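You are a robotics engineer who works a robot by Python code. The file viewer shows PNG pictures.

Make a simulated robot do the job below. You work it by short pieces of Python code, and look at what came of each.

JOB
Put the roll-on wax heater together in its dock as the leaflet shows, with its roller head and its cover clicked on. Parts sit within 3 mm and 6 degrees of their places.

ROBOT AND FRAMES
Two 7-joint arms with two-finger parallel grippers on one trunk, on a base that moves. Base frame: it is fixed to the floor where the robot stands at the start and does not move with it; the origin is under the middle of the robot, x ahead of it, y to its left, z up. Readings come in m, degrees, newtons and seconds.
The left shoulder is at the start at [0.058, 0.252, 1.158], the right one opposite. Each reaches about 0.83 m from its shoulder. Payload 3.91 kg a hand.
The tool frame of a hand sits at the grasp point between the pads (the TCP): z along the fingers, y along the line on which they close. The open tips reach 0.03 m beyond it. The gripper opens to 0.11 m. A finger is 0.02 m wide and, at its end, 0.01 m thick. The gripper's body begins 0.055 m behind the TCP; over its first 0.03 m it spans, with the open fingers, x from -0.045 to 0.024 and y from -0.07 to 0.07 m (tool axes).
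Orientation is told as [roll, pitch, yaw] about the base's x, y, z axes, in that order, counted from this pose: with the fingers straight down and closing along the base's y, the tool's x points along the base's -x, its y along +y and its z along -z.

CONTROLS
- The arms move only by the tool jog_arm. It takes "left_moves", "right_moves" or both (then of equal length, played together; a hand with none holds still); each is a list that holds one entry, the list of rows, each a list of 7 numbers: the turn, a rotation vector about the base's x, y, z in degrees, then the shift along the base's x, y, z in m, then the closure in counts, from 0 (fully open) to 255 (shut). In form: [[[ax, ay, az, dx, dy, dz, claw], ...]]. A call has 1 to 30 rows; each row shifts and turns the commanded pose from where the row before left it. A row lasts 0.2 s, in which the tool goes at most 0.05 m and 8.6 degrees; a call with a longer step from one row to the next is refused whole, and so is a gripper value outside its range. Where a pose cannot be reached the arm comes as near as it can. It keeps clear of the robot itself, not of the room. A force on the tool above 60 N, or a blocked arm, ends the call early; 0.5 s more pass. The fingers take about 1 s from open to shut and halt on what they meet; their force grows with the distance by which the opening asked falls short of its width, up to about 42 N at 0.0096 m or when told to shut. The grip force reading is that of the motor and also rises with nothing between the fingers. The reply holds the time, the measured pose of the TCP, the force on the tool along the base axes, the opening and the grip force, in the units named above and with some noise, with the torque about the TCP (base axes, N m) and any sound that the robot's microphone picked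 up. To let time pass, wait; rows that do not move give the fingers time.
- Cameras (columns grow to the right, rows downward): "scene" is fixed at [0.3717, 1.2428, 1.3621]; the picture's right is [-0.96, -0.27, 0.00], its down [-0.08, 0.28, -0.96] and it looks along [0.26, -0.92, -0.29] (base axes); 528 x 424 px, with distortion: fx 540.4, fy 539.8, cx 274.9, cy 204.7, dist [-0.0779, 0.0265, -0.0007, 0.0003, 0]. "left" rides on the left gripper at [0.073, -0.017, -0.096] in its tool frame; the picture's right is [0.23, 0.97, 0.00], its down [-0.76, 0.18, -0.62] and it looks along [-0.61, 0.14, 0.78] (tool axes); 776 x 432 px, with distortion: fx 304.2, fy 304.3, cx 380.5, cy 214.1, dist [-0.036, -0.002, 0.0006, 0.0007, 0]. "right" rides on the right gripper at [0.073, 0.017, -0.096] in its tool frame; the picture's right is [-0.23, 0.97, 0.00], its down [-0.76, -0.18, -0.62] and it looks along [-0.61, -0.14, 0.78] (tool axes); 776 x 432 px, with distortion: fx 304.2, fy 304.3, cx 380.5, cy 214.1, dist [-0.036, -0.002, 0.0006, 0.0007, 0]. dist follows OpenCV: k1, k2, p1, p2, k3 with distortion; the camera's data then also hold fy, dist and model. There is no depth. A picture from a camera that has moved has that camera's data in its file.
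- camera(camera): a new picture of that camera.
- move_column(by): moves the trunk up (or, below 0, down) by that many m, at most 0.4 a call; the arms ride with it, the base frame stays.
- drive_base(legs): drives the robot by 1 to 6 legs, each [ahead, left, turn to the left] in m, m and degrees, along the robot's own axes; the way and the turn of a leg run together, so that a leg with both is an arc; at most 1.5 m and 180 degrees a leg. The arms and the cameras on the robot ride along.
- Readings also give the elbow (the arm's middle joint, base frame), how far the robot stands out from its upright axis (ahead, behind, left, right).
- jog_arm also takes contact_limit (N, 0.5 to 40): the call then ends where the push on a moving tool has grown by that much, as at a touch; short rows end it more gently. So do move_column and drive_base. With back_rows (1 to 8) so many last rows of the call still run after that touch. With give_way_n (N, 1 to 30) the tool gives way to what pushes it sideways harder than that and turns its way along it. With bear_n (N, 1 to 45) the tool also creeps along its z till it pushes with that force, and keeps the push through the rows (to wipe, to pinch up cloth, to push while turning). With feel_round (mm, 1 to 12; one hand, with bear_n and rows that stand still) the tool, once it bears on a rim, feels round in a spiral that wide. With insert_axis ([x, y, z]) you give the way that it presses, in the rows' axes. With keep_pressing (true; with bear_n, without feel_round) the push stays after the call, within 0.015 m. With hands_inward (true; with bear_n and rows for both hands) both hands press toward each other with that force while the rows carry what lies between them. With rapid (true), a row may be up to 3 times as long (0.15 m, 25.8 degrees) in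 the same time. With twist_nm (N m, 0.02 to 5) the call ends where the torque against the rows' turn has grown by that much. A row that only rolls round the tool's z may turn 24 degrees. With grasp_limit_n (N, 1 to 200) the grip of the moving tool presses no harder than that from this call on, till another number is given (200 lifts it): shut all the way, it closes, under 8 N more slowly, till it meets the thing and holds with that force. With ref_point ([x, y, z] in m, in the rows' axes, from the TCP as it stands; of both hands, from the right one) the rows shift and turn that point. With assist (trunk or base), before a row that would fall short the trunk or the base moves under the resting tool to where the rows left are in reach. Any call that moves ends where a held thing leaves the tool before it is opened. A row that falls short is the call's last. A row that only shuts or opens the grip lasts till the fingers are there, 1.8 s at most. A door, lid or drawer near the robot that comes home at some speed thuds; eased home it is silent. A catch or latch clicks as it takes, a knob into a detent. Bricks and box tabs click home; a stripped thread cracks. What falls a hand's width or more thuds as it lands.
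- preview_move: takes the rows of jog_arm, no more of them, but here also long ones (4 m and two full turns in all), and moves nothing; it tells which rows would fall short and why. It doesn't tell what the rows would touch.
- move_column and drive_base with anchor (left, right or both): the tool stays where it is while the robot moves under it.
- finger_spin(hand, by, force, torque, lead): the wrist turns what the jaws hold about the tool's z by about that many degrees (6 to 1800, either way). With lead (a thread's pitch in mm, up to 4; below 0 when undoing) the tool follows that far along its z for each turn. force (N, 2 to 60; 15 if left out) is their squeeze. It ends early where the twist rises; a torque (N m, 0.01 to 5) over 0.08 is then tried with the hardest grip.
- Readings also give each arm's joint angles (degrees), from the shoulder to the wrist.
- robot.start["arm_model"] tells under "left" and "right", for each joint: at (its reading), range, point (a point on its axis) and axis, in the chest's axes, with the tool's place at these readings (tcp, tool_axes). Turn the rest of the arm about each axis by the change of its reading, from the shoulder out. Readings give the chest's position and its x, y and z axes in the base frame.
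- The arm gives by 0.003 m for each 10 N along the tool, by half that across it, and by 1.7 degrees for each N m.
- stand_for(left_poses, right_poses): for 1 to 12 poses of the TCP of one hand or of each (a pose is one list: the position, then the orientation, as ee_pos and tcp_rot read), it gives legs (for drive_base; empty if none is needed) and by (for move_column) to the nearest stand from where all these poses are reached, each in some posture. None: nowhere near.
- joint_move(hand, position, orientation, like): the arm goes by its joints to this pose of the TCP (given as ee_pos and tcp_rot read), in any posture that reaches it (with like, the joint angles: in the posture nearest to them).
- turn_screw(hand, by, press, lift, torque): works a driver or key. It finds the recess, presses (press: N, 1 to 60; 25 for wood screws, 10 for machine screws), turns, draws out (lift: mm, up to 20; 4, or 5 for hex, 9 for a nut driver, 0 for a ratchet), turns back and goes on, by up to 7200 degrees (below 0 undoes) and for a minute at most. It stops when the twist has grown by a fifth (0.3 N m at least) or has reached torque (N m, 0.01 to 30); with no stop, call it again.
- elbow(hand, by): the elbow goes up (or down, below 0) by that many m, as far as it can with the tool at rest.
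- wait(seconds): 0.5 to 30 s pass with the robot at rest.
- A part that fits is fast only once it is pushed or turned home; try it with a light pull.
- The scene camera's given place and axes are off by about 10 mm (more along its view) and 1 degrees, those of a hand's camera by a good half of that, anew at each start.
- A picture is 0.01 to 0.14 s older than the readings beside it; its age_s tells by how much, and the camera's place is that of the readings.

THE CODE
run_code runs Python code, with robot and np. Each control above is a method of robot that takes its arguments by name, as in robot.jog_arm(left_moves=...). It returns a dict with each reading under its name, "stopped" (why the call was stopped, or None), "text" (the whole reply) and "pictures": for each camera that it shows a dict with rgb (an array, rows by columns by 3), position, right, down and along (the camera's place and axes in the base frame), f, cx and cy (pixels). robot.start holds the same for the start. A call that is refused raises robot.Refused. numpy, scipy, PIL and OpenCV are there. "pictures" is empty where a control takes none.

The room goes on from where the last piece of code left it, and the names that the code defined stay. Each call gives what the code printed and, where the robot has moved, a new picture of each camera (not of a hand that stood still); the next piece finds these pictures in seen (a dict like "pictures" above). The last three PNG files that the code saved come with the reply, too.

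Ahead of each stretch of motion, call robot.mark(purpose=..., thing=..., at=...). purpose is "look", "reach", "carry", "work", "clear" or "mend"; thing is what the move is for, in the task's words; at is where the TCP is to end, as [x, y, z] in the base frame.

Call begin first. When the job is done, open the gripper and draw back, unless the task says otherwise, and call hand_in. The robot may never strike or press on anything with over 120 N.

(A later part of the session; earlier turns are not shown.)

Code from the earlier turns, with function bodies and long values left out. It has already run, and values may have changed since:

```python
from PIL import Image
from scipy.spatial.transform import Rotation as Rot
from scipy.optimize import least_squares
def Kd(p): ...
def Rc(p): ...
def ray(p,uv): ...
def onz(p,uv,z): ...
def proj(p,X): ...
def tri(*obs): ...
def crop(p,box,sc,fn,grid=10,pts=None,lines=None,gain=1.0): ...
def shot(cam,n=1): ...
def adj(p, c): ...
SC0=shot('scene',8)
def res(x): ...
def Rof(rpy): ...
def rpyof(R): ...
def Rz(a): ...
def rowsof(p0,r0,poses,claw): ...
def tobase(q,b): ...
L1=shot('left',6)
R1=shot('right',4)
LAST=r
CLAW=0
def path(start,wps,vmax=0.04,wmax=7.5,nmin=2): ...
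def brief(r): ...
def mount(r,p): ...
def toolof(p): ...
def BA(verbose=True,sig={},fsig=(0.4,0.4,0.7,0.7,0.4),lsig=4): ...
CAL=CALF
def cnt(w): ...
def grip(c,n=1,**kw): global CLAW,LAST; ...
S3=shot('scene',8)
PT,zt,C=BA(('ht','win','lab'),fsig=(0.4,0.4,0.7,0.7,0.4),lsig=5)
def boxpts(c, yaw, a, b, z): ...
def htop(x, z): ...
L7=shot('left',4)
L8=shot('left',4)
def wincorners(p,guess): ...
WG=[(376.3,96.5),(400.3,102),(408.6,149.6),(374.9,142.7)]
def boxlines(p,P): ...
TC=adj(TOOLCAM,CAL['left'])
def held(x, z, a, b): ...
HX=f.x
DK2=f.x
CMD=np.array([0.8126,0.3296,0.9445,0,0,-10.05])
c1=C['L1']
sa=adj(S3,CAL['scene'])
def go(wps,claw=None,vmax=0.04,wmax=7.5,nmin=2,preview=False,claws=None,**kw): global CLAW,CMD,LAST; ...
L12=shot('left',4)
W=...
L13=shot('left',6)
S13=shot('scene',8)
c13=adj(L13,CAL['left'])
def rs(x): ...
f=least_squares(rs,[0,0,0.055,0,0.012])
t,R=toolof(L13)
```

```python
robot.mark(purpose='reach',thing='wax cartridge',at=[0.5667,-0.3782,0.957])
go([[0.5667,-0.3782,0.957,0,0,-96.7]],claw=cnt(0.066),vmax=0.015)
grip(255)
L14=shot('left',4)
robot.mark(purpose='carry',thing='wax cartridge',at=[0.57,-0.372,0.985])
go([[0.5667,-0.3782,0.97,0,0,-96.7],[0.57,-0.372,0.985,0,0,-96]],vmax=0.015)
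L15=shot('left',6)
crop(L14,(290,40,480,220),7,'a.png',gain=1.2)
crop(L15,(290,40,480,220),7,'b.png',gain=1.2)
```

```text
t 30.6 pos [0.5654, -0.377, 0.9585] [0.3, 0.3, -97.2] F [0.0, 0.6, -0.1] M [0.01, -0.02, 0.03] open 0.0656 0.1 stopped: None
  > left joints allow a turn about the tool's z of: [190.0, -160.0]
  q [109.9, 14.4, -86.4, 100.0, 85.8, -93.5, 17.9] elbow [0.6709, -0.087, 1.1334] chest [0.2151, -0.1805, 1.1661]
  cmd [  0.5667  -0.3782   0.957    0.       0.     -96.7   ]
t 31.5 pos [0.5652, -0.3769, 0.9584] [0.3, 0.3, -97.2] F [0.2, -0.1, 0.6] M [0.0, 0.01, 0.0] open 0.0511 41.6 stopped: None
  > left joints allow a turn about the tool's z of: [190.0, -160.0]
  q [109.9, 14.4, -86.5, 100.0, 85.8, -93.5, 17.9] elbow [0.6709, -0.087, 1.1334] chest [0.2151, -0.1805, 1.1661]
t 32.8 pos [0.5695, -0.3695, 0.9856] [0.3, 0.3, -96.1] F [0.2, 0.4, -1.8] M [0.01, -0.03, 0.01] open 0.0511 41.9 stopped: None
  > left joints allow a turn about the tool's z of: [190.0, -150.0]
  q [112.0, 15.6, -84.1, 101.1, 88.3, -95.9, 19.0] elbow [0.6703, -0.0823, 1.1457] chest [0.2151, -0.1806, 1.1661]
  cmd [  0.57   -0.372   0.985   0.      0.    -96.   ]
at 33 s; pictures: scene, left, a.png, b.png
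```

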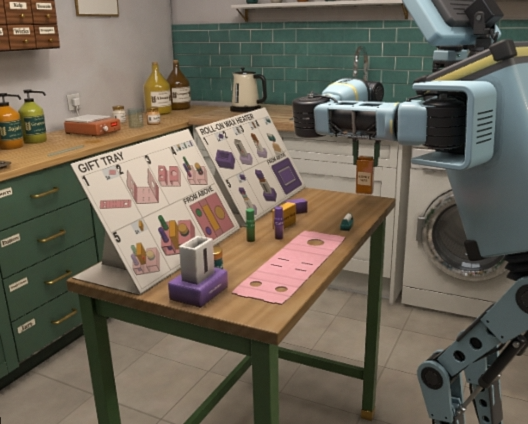

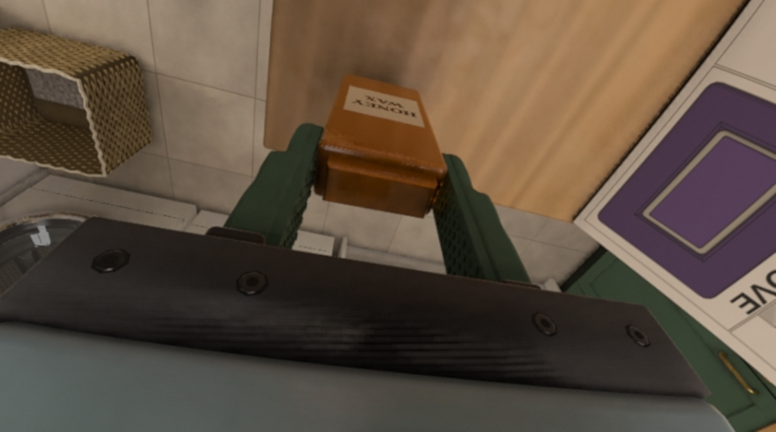

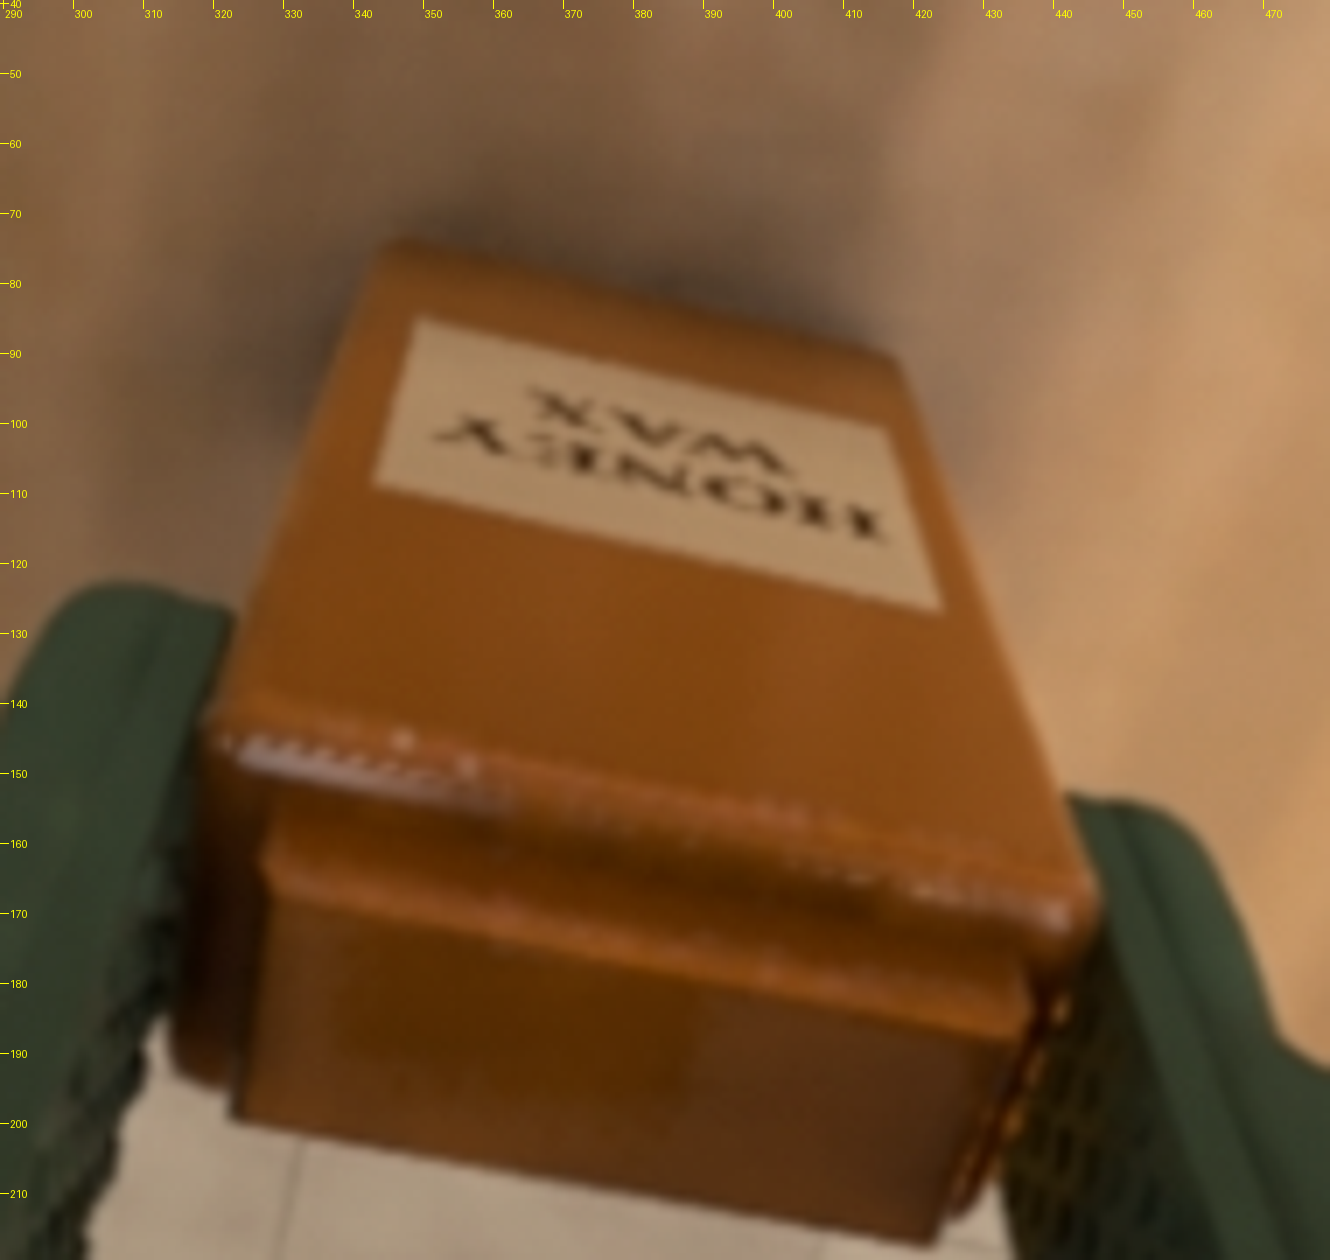

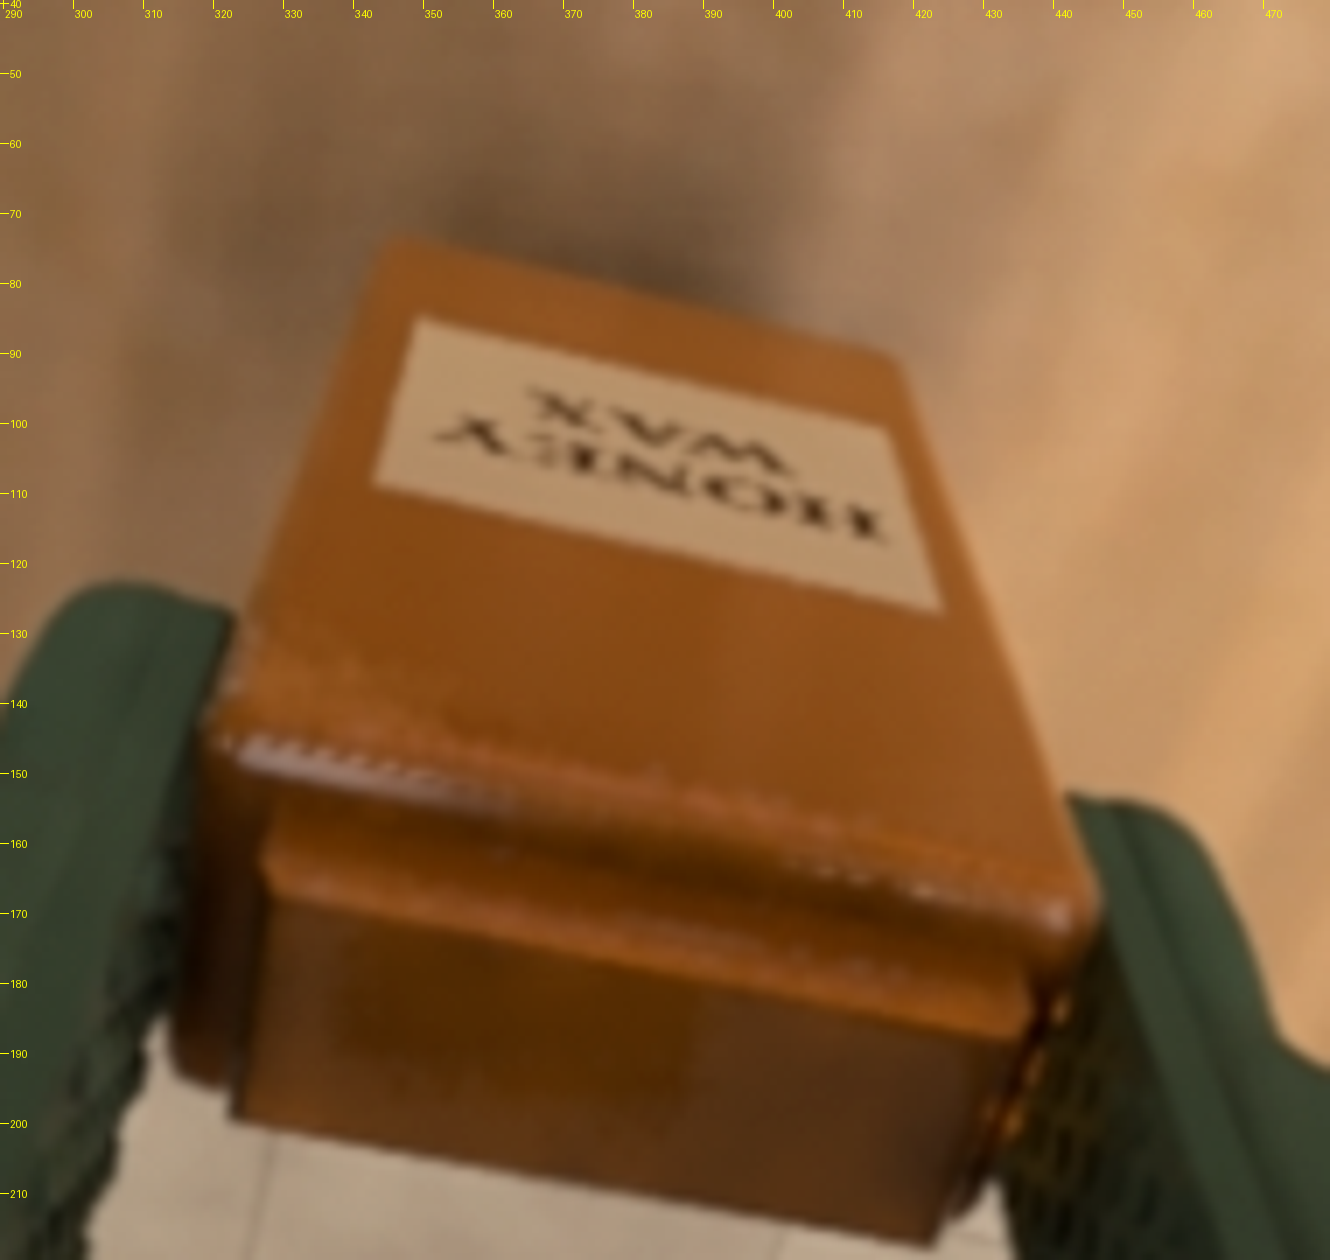

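```python
LG=[(349,84.5),(416.3,100.7),(424.6,127.3),(342.5,109)]
print(wincorners(L14,LG).round(1).tolist(),wincorners(L15,LG).round(1).tolist())
def rs(x):
    return np.r_[(proj(TC,held(x,0,0.0255,x[6]))-[(318.5,141),(447.5,167.5),(428,215),(313,194)]).ravel(),(proj(TC,held(x,0.105,0.0255,x[6])[:2])-[(344.3,72.6),(418.3,90.4)]).ravel()]
f=least_squares(rs,[0,0,0.012,0,0,0,0.012]);CX=f.x;print('cart in tool',f.x,f.fun.round(1),'bottom',held(CX,0.105,0.0255,CX[6]).mean(0))
W=[[0.605,-0.26,1.02,0,0,-80],[0.665,-0.01,1.05,0,0,-48],[0.755,0.21,1.085,0,0,-20],[0.803,0.31,1.088,0,0,-11],[0.8126,0.3296,1.078,0,0,-10.05]]
go(W,preview=True,vmax=0.035)
robot.mark(purpose='carry',thing='wax cartridge',at=[0.8126,0.3296,1.078])
go(W,vmax=0.035)
L16=shot('left',6);S16=shot('scene',8)
t,R=toolof(L16);print(t,rpyof(R));print(wincorners(L16,LG).round(1).tolist())
crop(L16,(310,30,460,140),9,'a.png',gain=1.2)
crop(S16,(165,200,225,270),16,'c.png',gain=1.1,grid=5)
```

```text
[[349.3999938964844, 84.9000015258789], [416.0, 101.0999984741211], [424.5, 126.80000305175781], [342.8999938964844, 108.5999984741211]] [[349.20001220703125, 84.9000015258789], [417.70001220703125, 102.0], [425.0, 126.5], [342.79998779296875, 108.5]]
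cart in tool [-0.0006  0.0001  0.0119  0.5389 -0.0684 -0.2361  0.0123] [ 0.3  0.1 -0.1 -0.  -0.1 -0.2 -0.3  0.1 -0.5  0.   0.6  0.1] bottom [-0.0007 -0.0009  0.1169]
24 every row is in reach
t 38.1 pos [0.8106, 0.3298, 1.0771] [0.2, 0.2, -10.1] F [-0.2, 0.0, -1.6] M [-0.02, 0.03, -0.01] open 0.0511 42.2 stopped: None
  > left joints allow a turn about the tool's z of: [160.0, -170.0]
  q [109.9, 95.5, -64.7, 70.7, 83.4, -109.4, -6.2] elbow [0.52, 0.3178, 1.1707] chest [0.2168, -0.182, 1.1643]
  cmd [  0.8126   0.3296   1.078    0.       0.     -10.05  ]
[0.8135 0.3299 1.0769] [  0.0728   0.0801 -10.1983]
[[349.0, 84.5], [415.79998779296875, 99.0999984741211], [424.6000061035156, 127.30000305175781], [342.5, 109.0]]
at 38 s; pictures: scene, left, a.png, c.png
```

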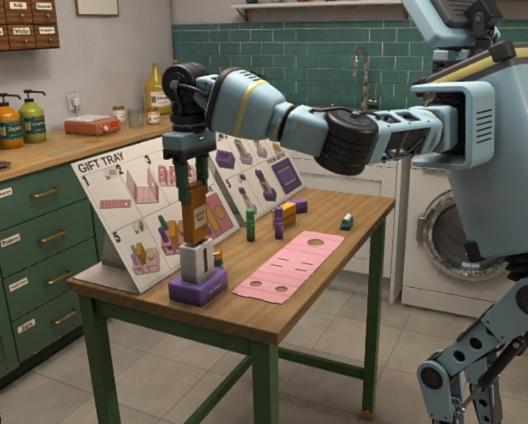

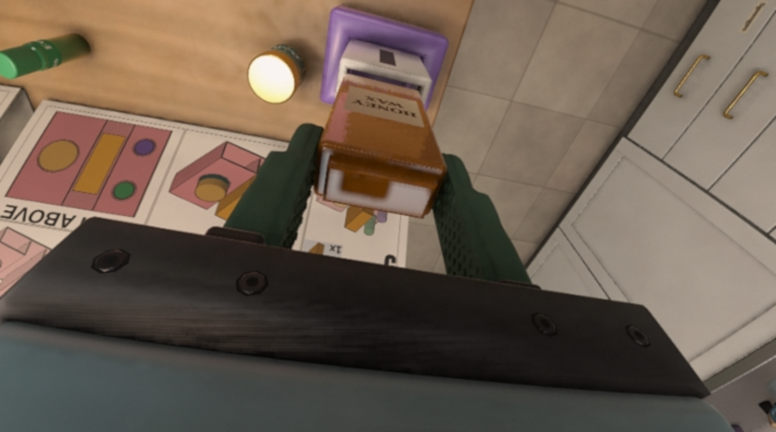

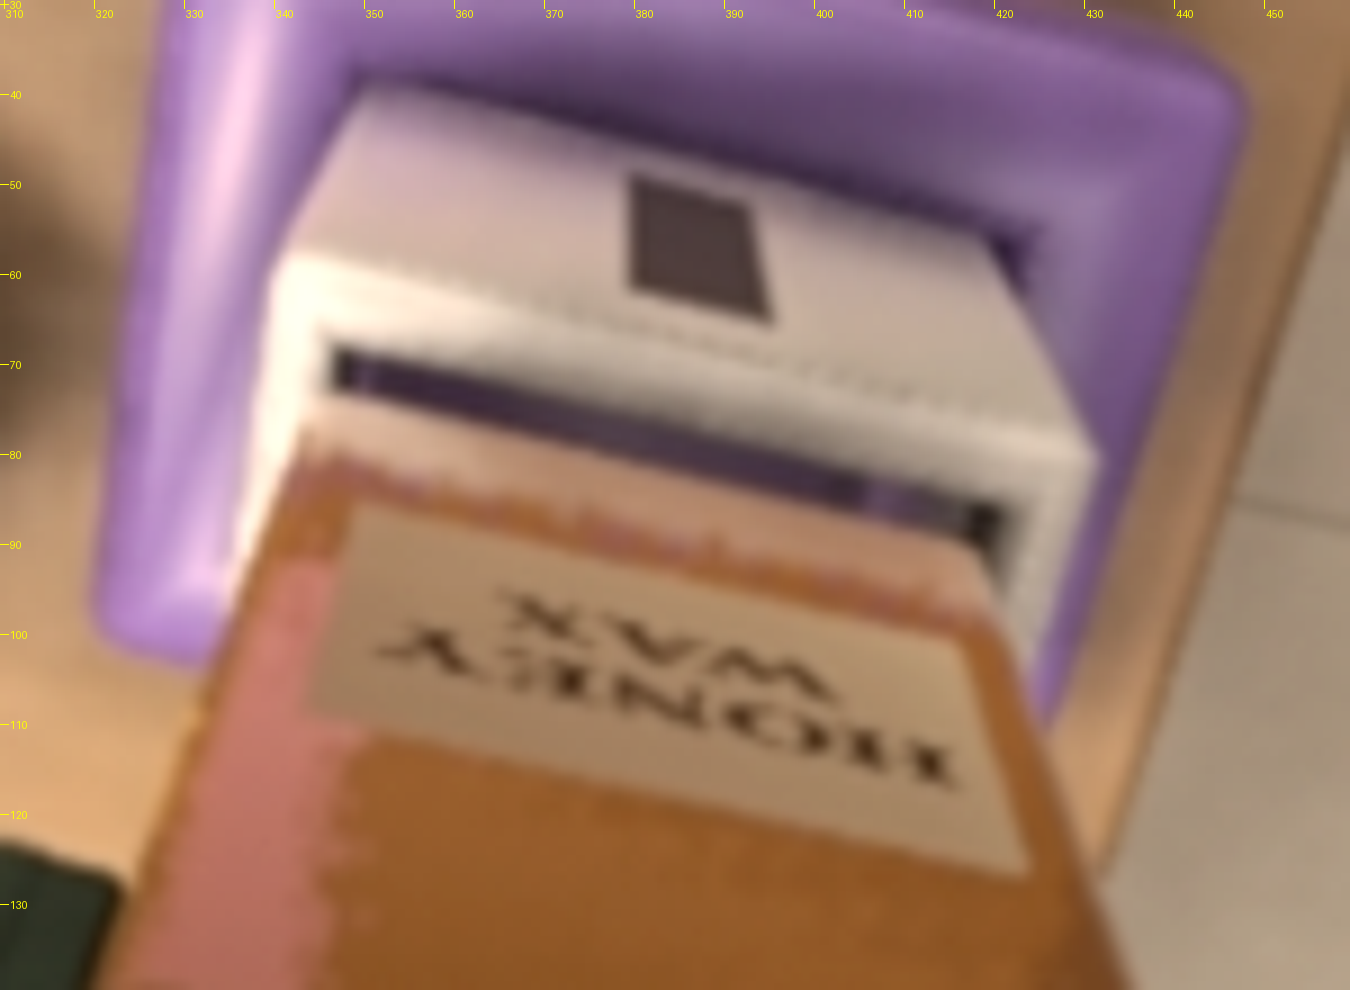

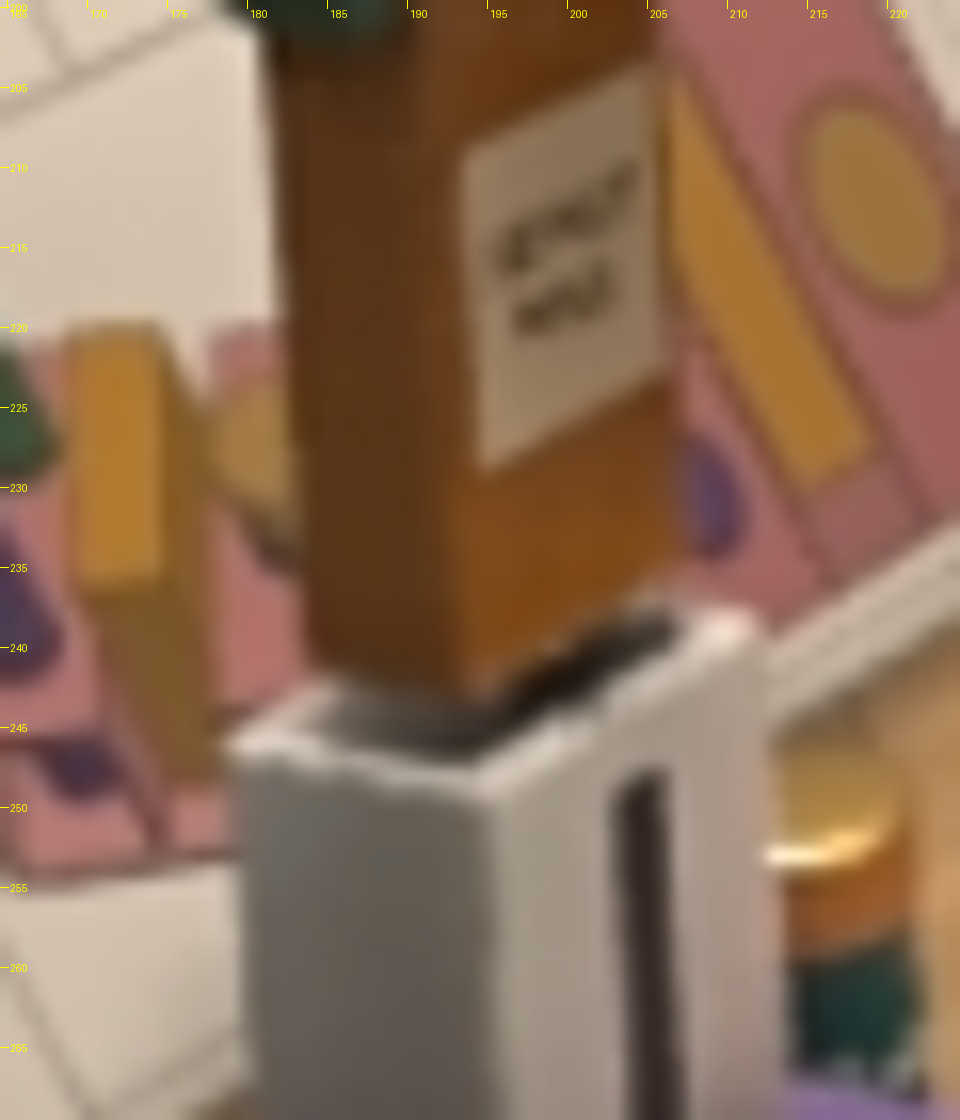

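```python
def onplane(p,uv,P0,n):
    r=ray(p,uv);o=np.array(p['position']);return o+r*np.dot(P0-o,n)/np.dot(r,n)
Rh=Rot.from_rotvec(np.radians(HX[3:6])).as_matrix()
WIN=np.array([Rh.T@(onplane(TC,u,HX[:3]+Rh@[0.0197,0,0],Rh[:,0])-HX[:3]) for u in wincorners(L7,WG)]);print(WIN)
wc=wincorners(L16,[(379.2,48.6),(392.7,52),(395.7,65.7),(379.3,61.7)]);print(wc)
def rs(x):
    X=np.r_[x[:3],0,0,x[3]]
    return np.r_[(proj(TC,held(X,0,0.0316,0.0195)[:2])-[(340,57.3),(432,79.5)]).ravel(),(proj(TC,x[:3]+WIN@Rz(x[3]).T)-wc).ravel(),(proj(TC,held(X,0.0015,x[4],x[5])[:2])-[(346,67.3),(422,85.7)]).ravel(),(x[2]-0.1252)/0.001*0.5]
f=least_squares(rs,[0,0,0.125,0,0.027,0.014]);print('heater in tool',f.x,f.fun.round(1))
d=f.x[:3]-held(CX,0.105,0.0255,CX[6]).mean(0);print('d tool',d,'world',R@d)
sa=adj(S16,CAL['scene']);sa['position']=sa['position']+DK2[9:12]
print(proj(sa,t+held(CX,0.105,0.0255,CX[6])@R.T).round(1).tolist(),proj(sa,t+held(np.r_[f.x[:3],0,0,f.x[3]],0,0.0316,0.0195)@R.T).round(1).tolist())
```

```text
[[ 0.0197 -0.0058  0.0621]
 [ 0.0197  0.0059  0.062 ]
 [ 0.0197  0.0062  0.0109]
 [ 0.0197 -0.0058  0.0109]]
[[379.2128  46.5696]
 [392.132   50.0995]
 [395.3576  65.4958]
 [379.351   61.4385]]
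heater in tool [-0.      0.0008  0.1246 -0.4248  0.0267  0.013 ] [ 0.  -1.4  0.  -1.2 -0.1  1.7  0.7  1.7  0.  -0.1 -0.7 -0.1  0.   0.1  0.1 -0.1 -0.3]
d tool [0.0007 0.0016 0.0077] world [-0.0004  0.0017 -0.0077]
[[208.5, 235.0], [194.1, 243.8], [183.8, 241.8], [198.5, 233.2]] [[213.2, 238.5], [195.5, 249.4], [179.0, 246.2], [197.2, 235.6]]
at 38 s; pictures: none, as the robot has not moved
```

```python
robot.mark(purpose='carry',thing='wax cartridge',at=[0.8122,0.331,0.987])
r=go([[0.8125,0.331,1.072,0,0,-9.9],[0.8122,0.3306,1.03,0,0,-9.9],[0.812,0.3302,0.979,0,0,-9.9]],vmax=0.005,contact_limit=6)
L17=shot('left',4);S17=shot('scene',8)
t,R=toolof(L17);print(t,rpyof(R))
crop(L17,(280,20,490,220),6,'a.png',gain=1.2)
crop(S17,(160,205,235,315),11,'c.png',gain=1.1,grid=5)
```

```text
t 41.7 pos [0.8129, 0.3327, 1.0111] [0.1, 0.2, -10.1] F [-0.3, -0.5, -1.7] M [0.02, 0.05, 0.03] open 0.0511 42.0 stopped: stopped in row 16 (right hand): the arm was blocked (arm near the robot's body); the commanded pose is now the measured one
  > left joints allow a turn about the tool's z of: [160.0, -170.0]
  > stops so far: 1
  > stopped in row 16 (right hand): the arm was blocked (arm near the robot's body); the commanded pose is now the measured one
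  q [103.8, 98.6, -73.3, 73.4, 89.9, -96.2, -5.4] elbow [0.5055, 0.3282, 1.1712] chest [0.2168, -0.182, 1.1643]
  cmd [  0.8129   0.3327   1.0111   0.1      0.2    -10.1   ]
[0.8129 0.3323 1.0102] [  0.0484   0.2486 -10.092 ]
at 42 s; pictures: scene, left, a.png, c.png
```

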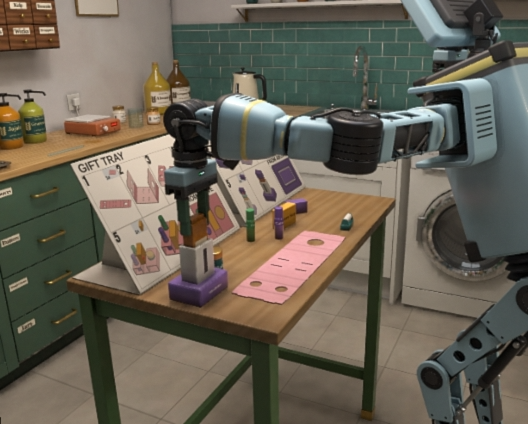

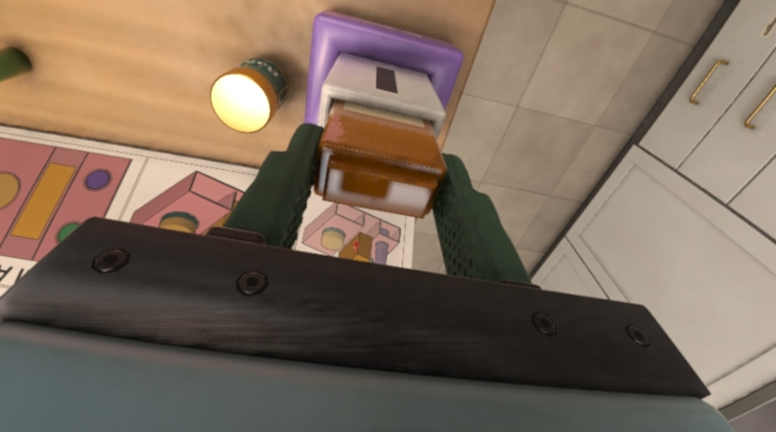

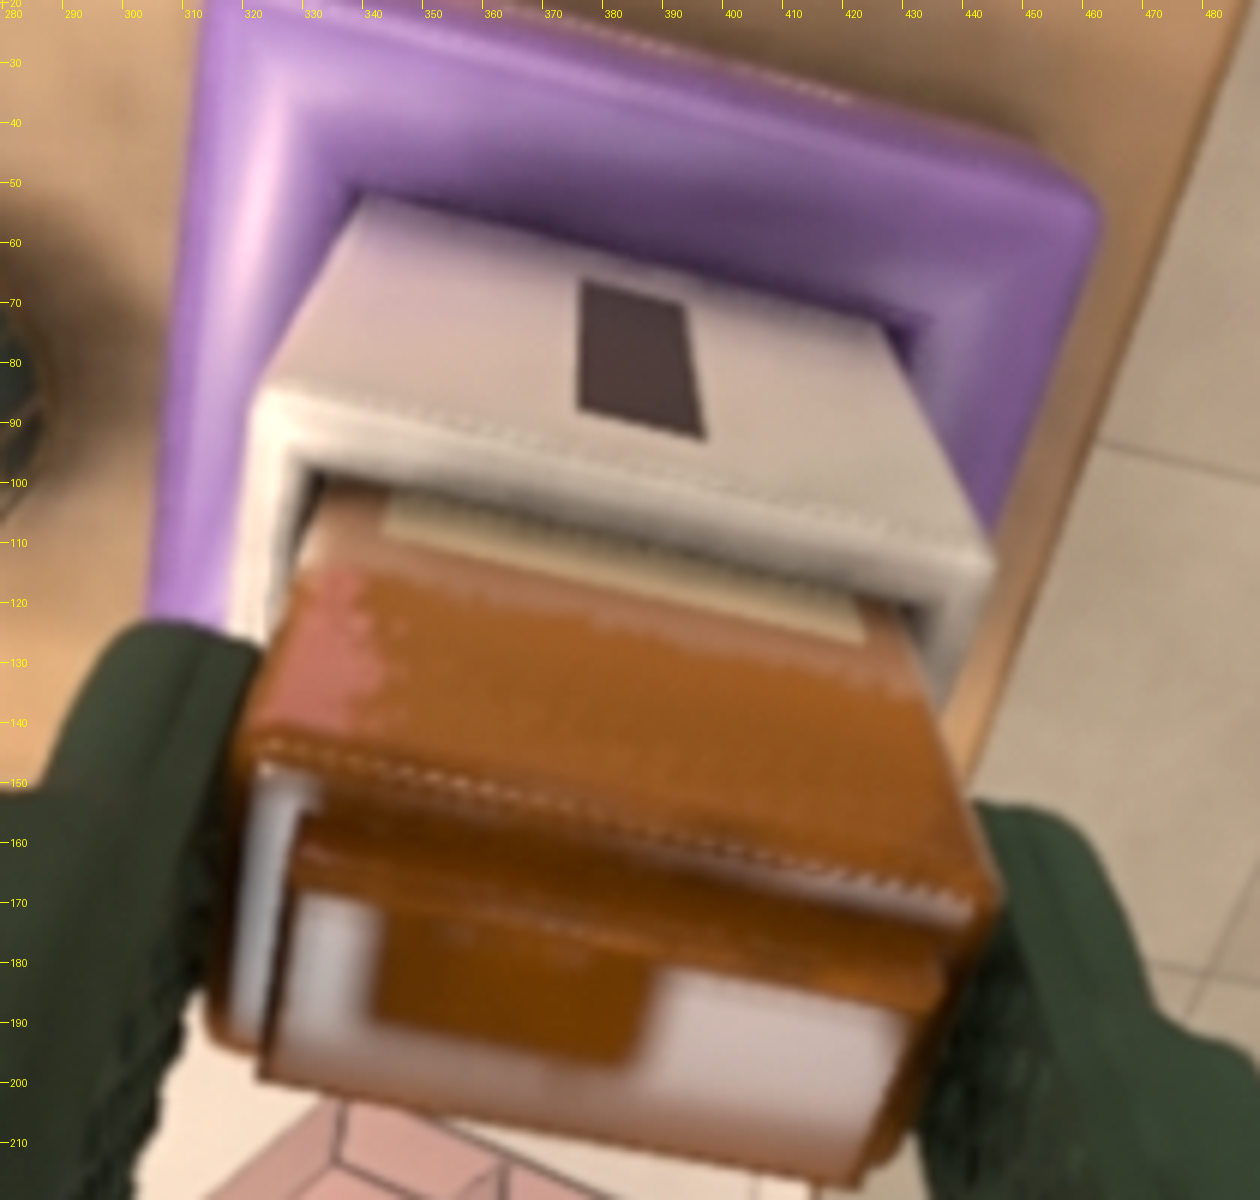

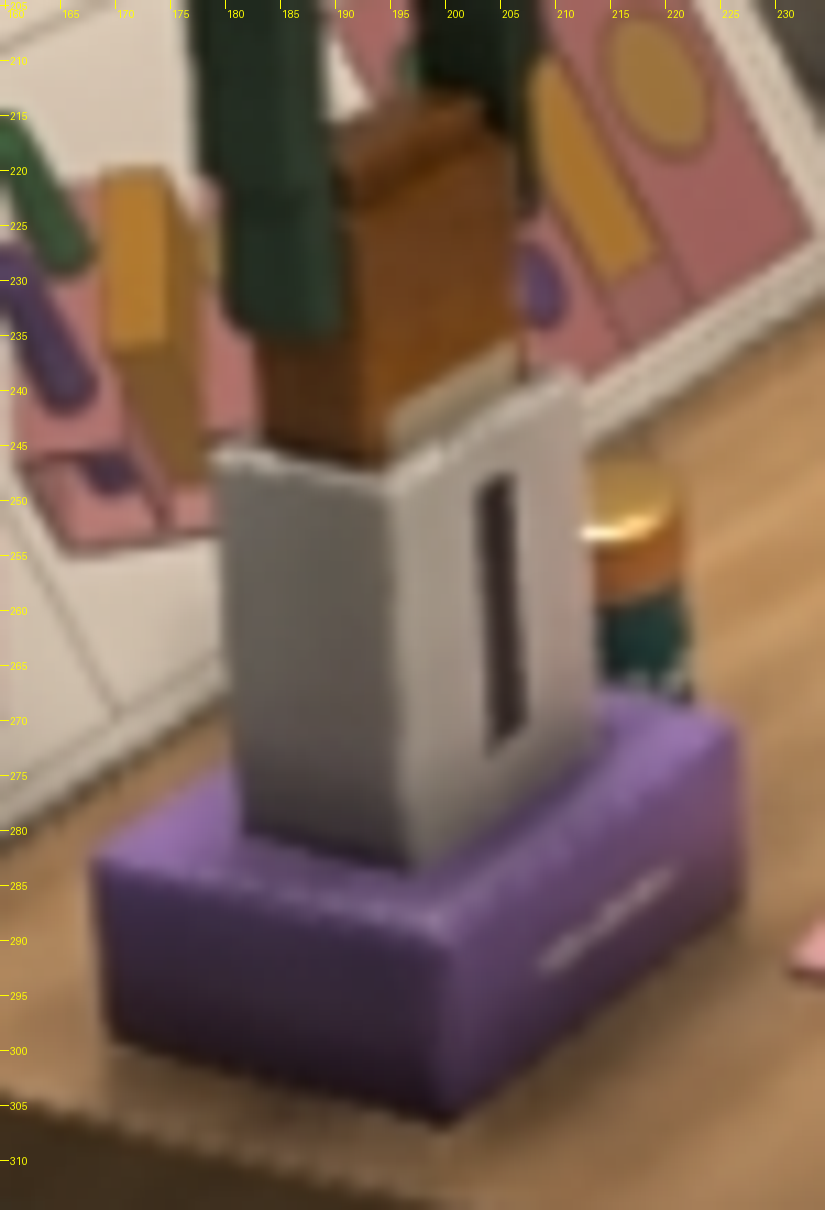

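```python
print(LAST['text'])
RR=shot('right',2);Image.fromarray(RR['rgb']).save('a.png')
for rows in([[0,0,0,0,0,0,0]],[[0,0,0,0.01,-0.04,-0.02,0]],[[0,0,0,0.0,-0.08,-0.05,0]]):
    print(rows,robot.preview_move(right_moves=[rows])['text'])
```

```text
time_s: 41.7
left_ee_pos: [0.8129, 0.3327, 1.0111]
left_tcp_rot: [0.1, 0.2, -10.1]
left_wrist_force: [-0.3, -0.5, -1.7]
left_moment: [0.02, 0.05, 0.03]
left_opening: 0.0511
left_grip_force: 42.0
left_joint angles: [103.8, 98.6, -73.3, 73.4, 89.9, -96.2, -5.4]
left_elbow: [0.5055, 0.3282, 1.1712]
right_ee_pos: [0.3439, -0.411, 1.1946]
right_tcp_rot: [0.0, 0.1, -29.7]
right_wrist_force: [-0.3, -0.5, 0.6]
right_moment: [-0.02, -0.01, 0.03]
right_opening: 0.1097
right_grip_force: 0.0
right_joint angles: [126.4, 28.8, -50.4, 129.1, -50.3, 115.5, -66.6]
right_elbow: [0.2931, -0.6742, 1.2317]
left joints allow a turn about the tool's z of: [160.0, -170.0]
trunk travel left (down, up): [-0.418, 0.096]
robot x, y, heading: [0.1816, -0.1623, -29.7]
stands out: [0.429, 0.283, 0.802, 0.468]
chest position: [0.2168, -0.182, 1.1643]
chest axes: [[0.7875, -0.4499, -0.4213], [0.496, 0.8683, -0.0001], [0.3659, -0.2089, 0.9069]]
stops so far: 1
stopped in row 16 (right hand): the arm was blocked (arm near the robot's body); the commanded pose is now the measured one
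[[0, 0, 0, 0, 0, 0, 0]] every row is in reach
[[0, 0, 0, 0.01, -0.04, -0.02, 0]] every row is in reach
[[0, 0, 0, 0.0, -0.08, -0.05, 0]] every row is in reach
at 42 s; pictures: scene, a.png
```

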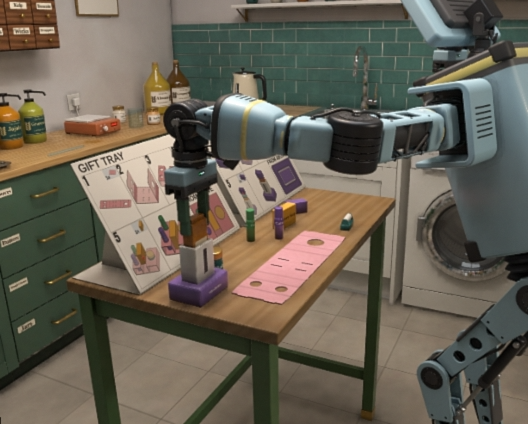

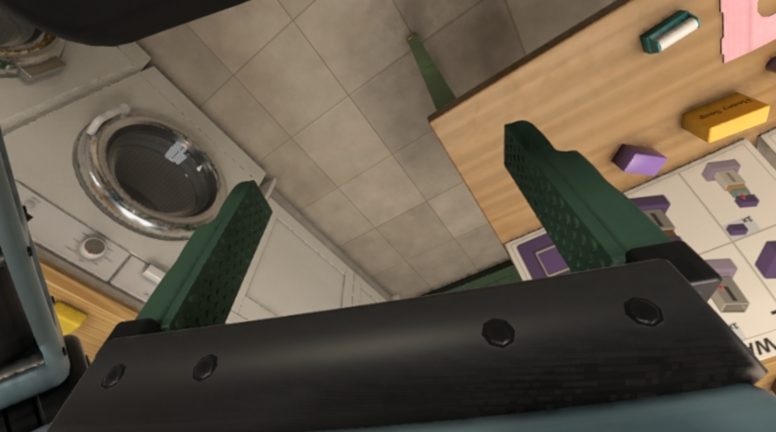

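```python
robot.mark(purpose='carry',thing='wax cartridge',at=[0.8124,0.3317,0.987])
r=go([[0.8124,0.3317,0.979,0.1,0.2,-10.1]],vmax=0.004,contact_limit=6)
L17=shot('left',4);S17=shot('scene',8)
t,R=toolof(L17);print(t,rpyof(R))
crop(L17,(280,20,490,220),6,'a.png',gain=1.2)
crop(S17,(160,205,235,315),11,'c.png',gain=1.1,grid=5)
```

```text
t 44.1 pos [0.8103, 0.3316, 0.9872] [0.2, 0.1, -10.1] F [0.5, -0.2, 1.3] M [0.02, -0.02, 0.0] open 0.0511 41.3 stopped: stopped in row 9 (left hand): the force on the tool changed by as much as was asked; the commanded pose now lies on the row's line, as far along as the tool got
  > left joints allow a turn about the tool's z of: [160.0, -170.0]
  > stops so far: 1
  > stopped in row 9 (left hand): the force on the tool changed by as much as was asked; the commanded pose now lies on the row's line, as far along as the tool got
  q [101.8, 99.3, -76.0, 74.4, 91.6, -91.6, -5.0] elbow [0.5022, 0.3282, 1.1693] chest [0.2166, -0.1821, 1.1642]
  cmd [  0.8125   0.332    0.9871   0.1      0.2    -10.1   ]
[0.8128 0.3314 0.9879] [  0.1794   0.1106 -10.1105]
at 44 s; pictures: scene, left, a.png, c.png
```

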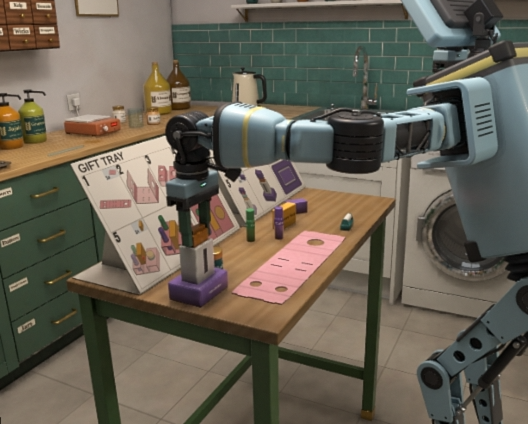

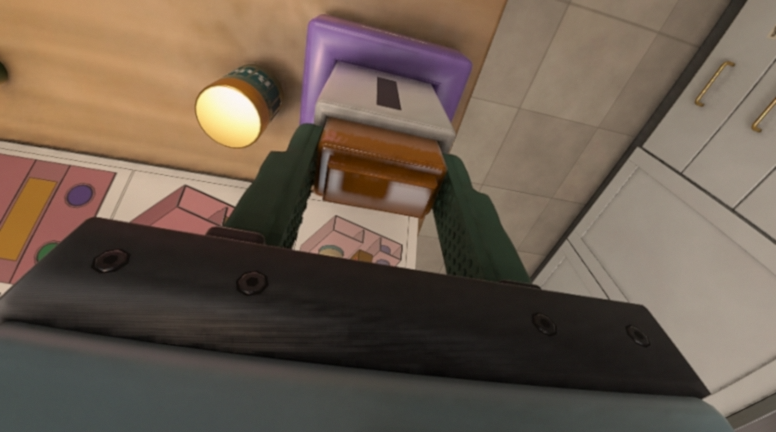

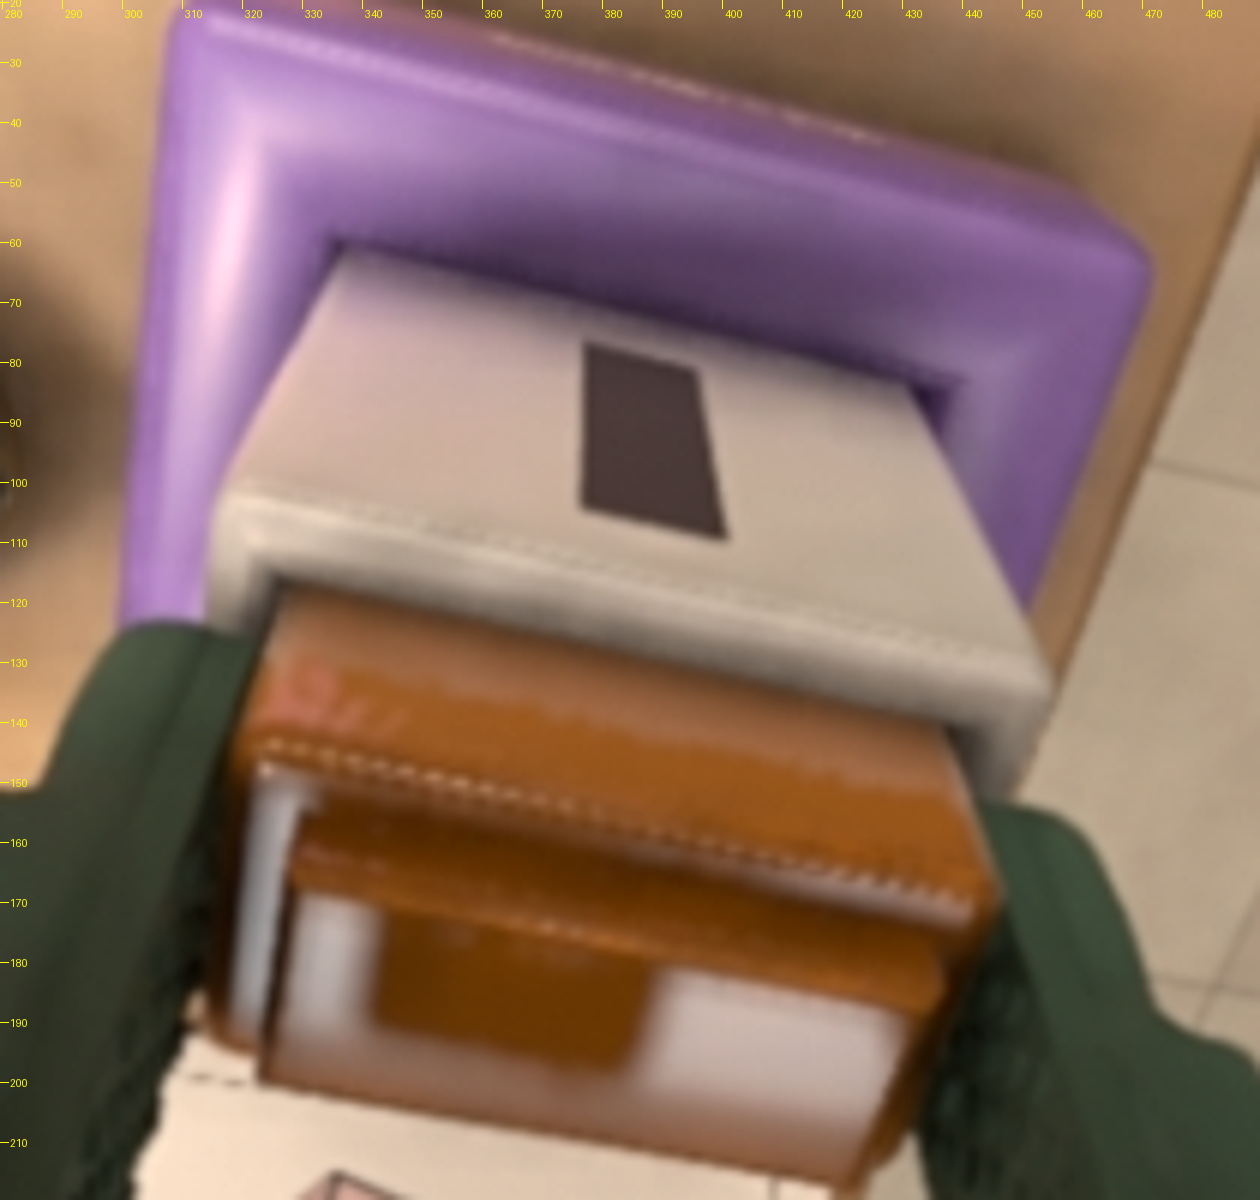

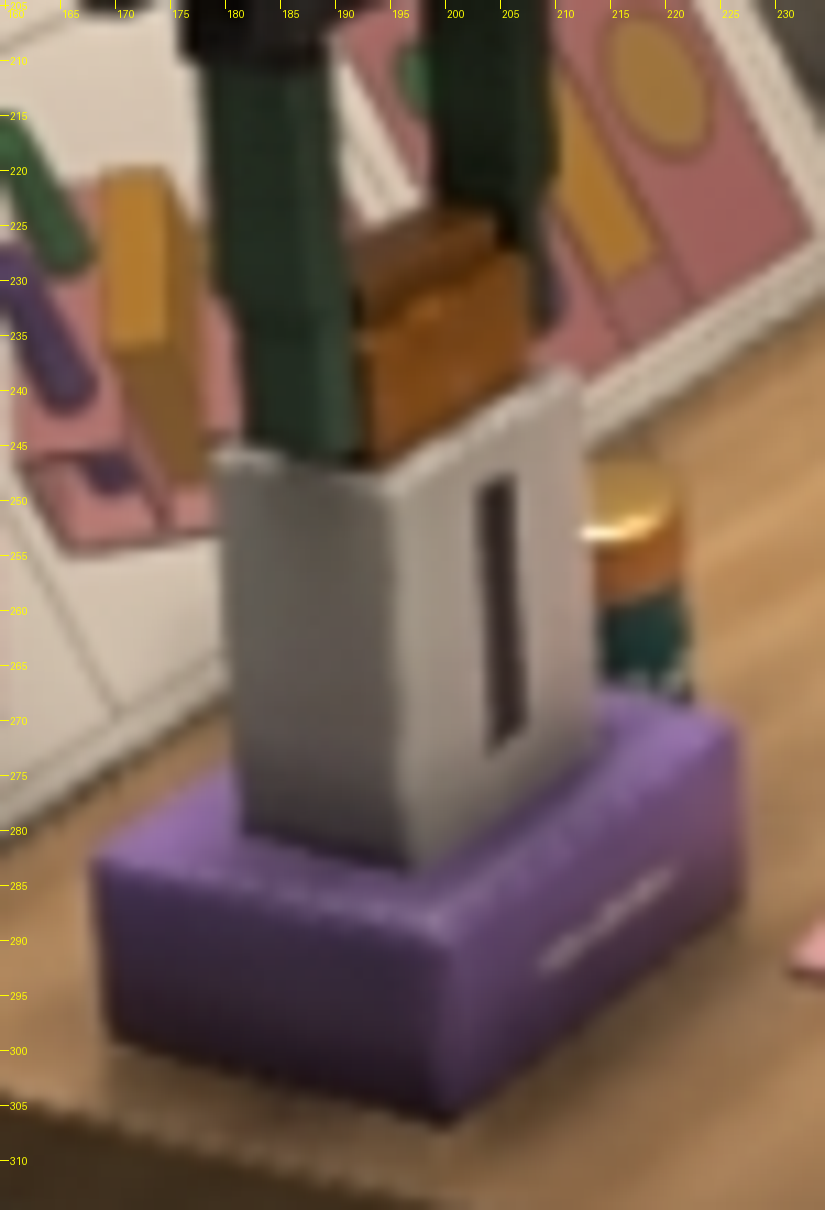

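```python
crop(R1,(630,0,710,62),16,'a.png',grid=5,gain=1.4)
A=np.concatenate([L7['rgb'][0:70,180:280],L8['rgb'][0:70,210:310]],1)
Image.fromarray(np.clip(A*1.3,0,255).astype(np.uint8)).resize((1600,560),Image.BICUBIC).save('b.png')
crop(SC0,(334,208,358,234),36,'c.png',grid=2,gain=1.3)
```

```text
at 44 s; pictures: a.png, b.png, c.png
```

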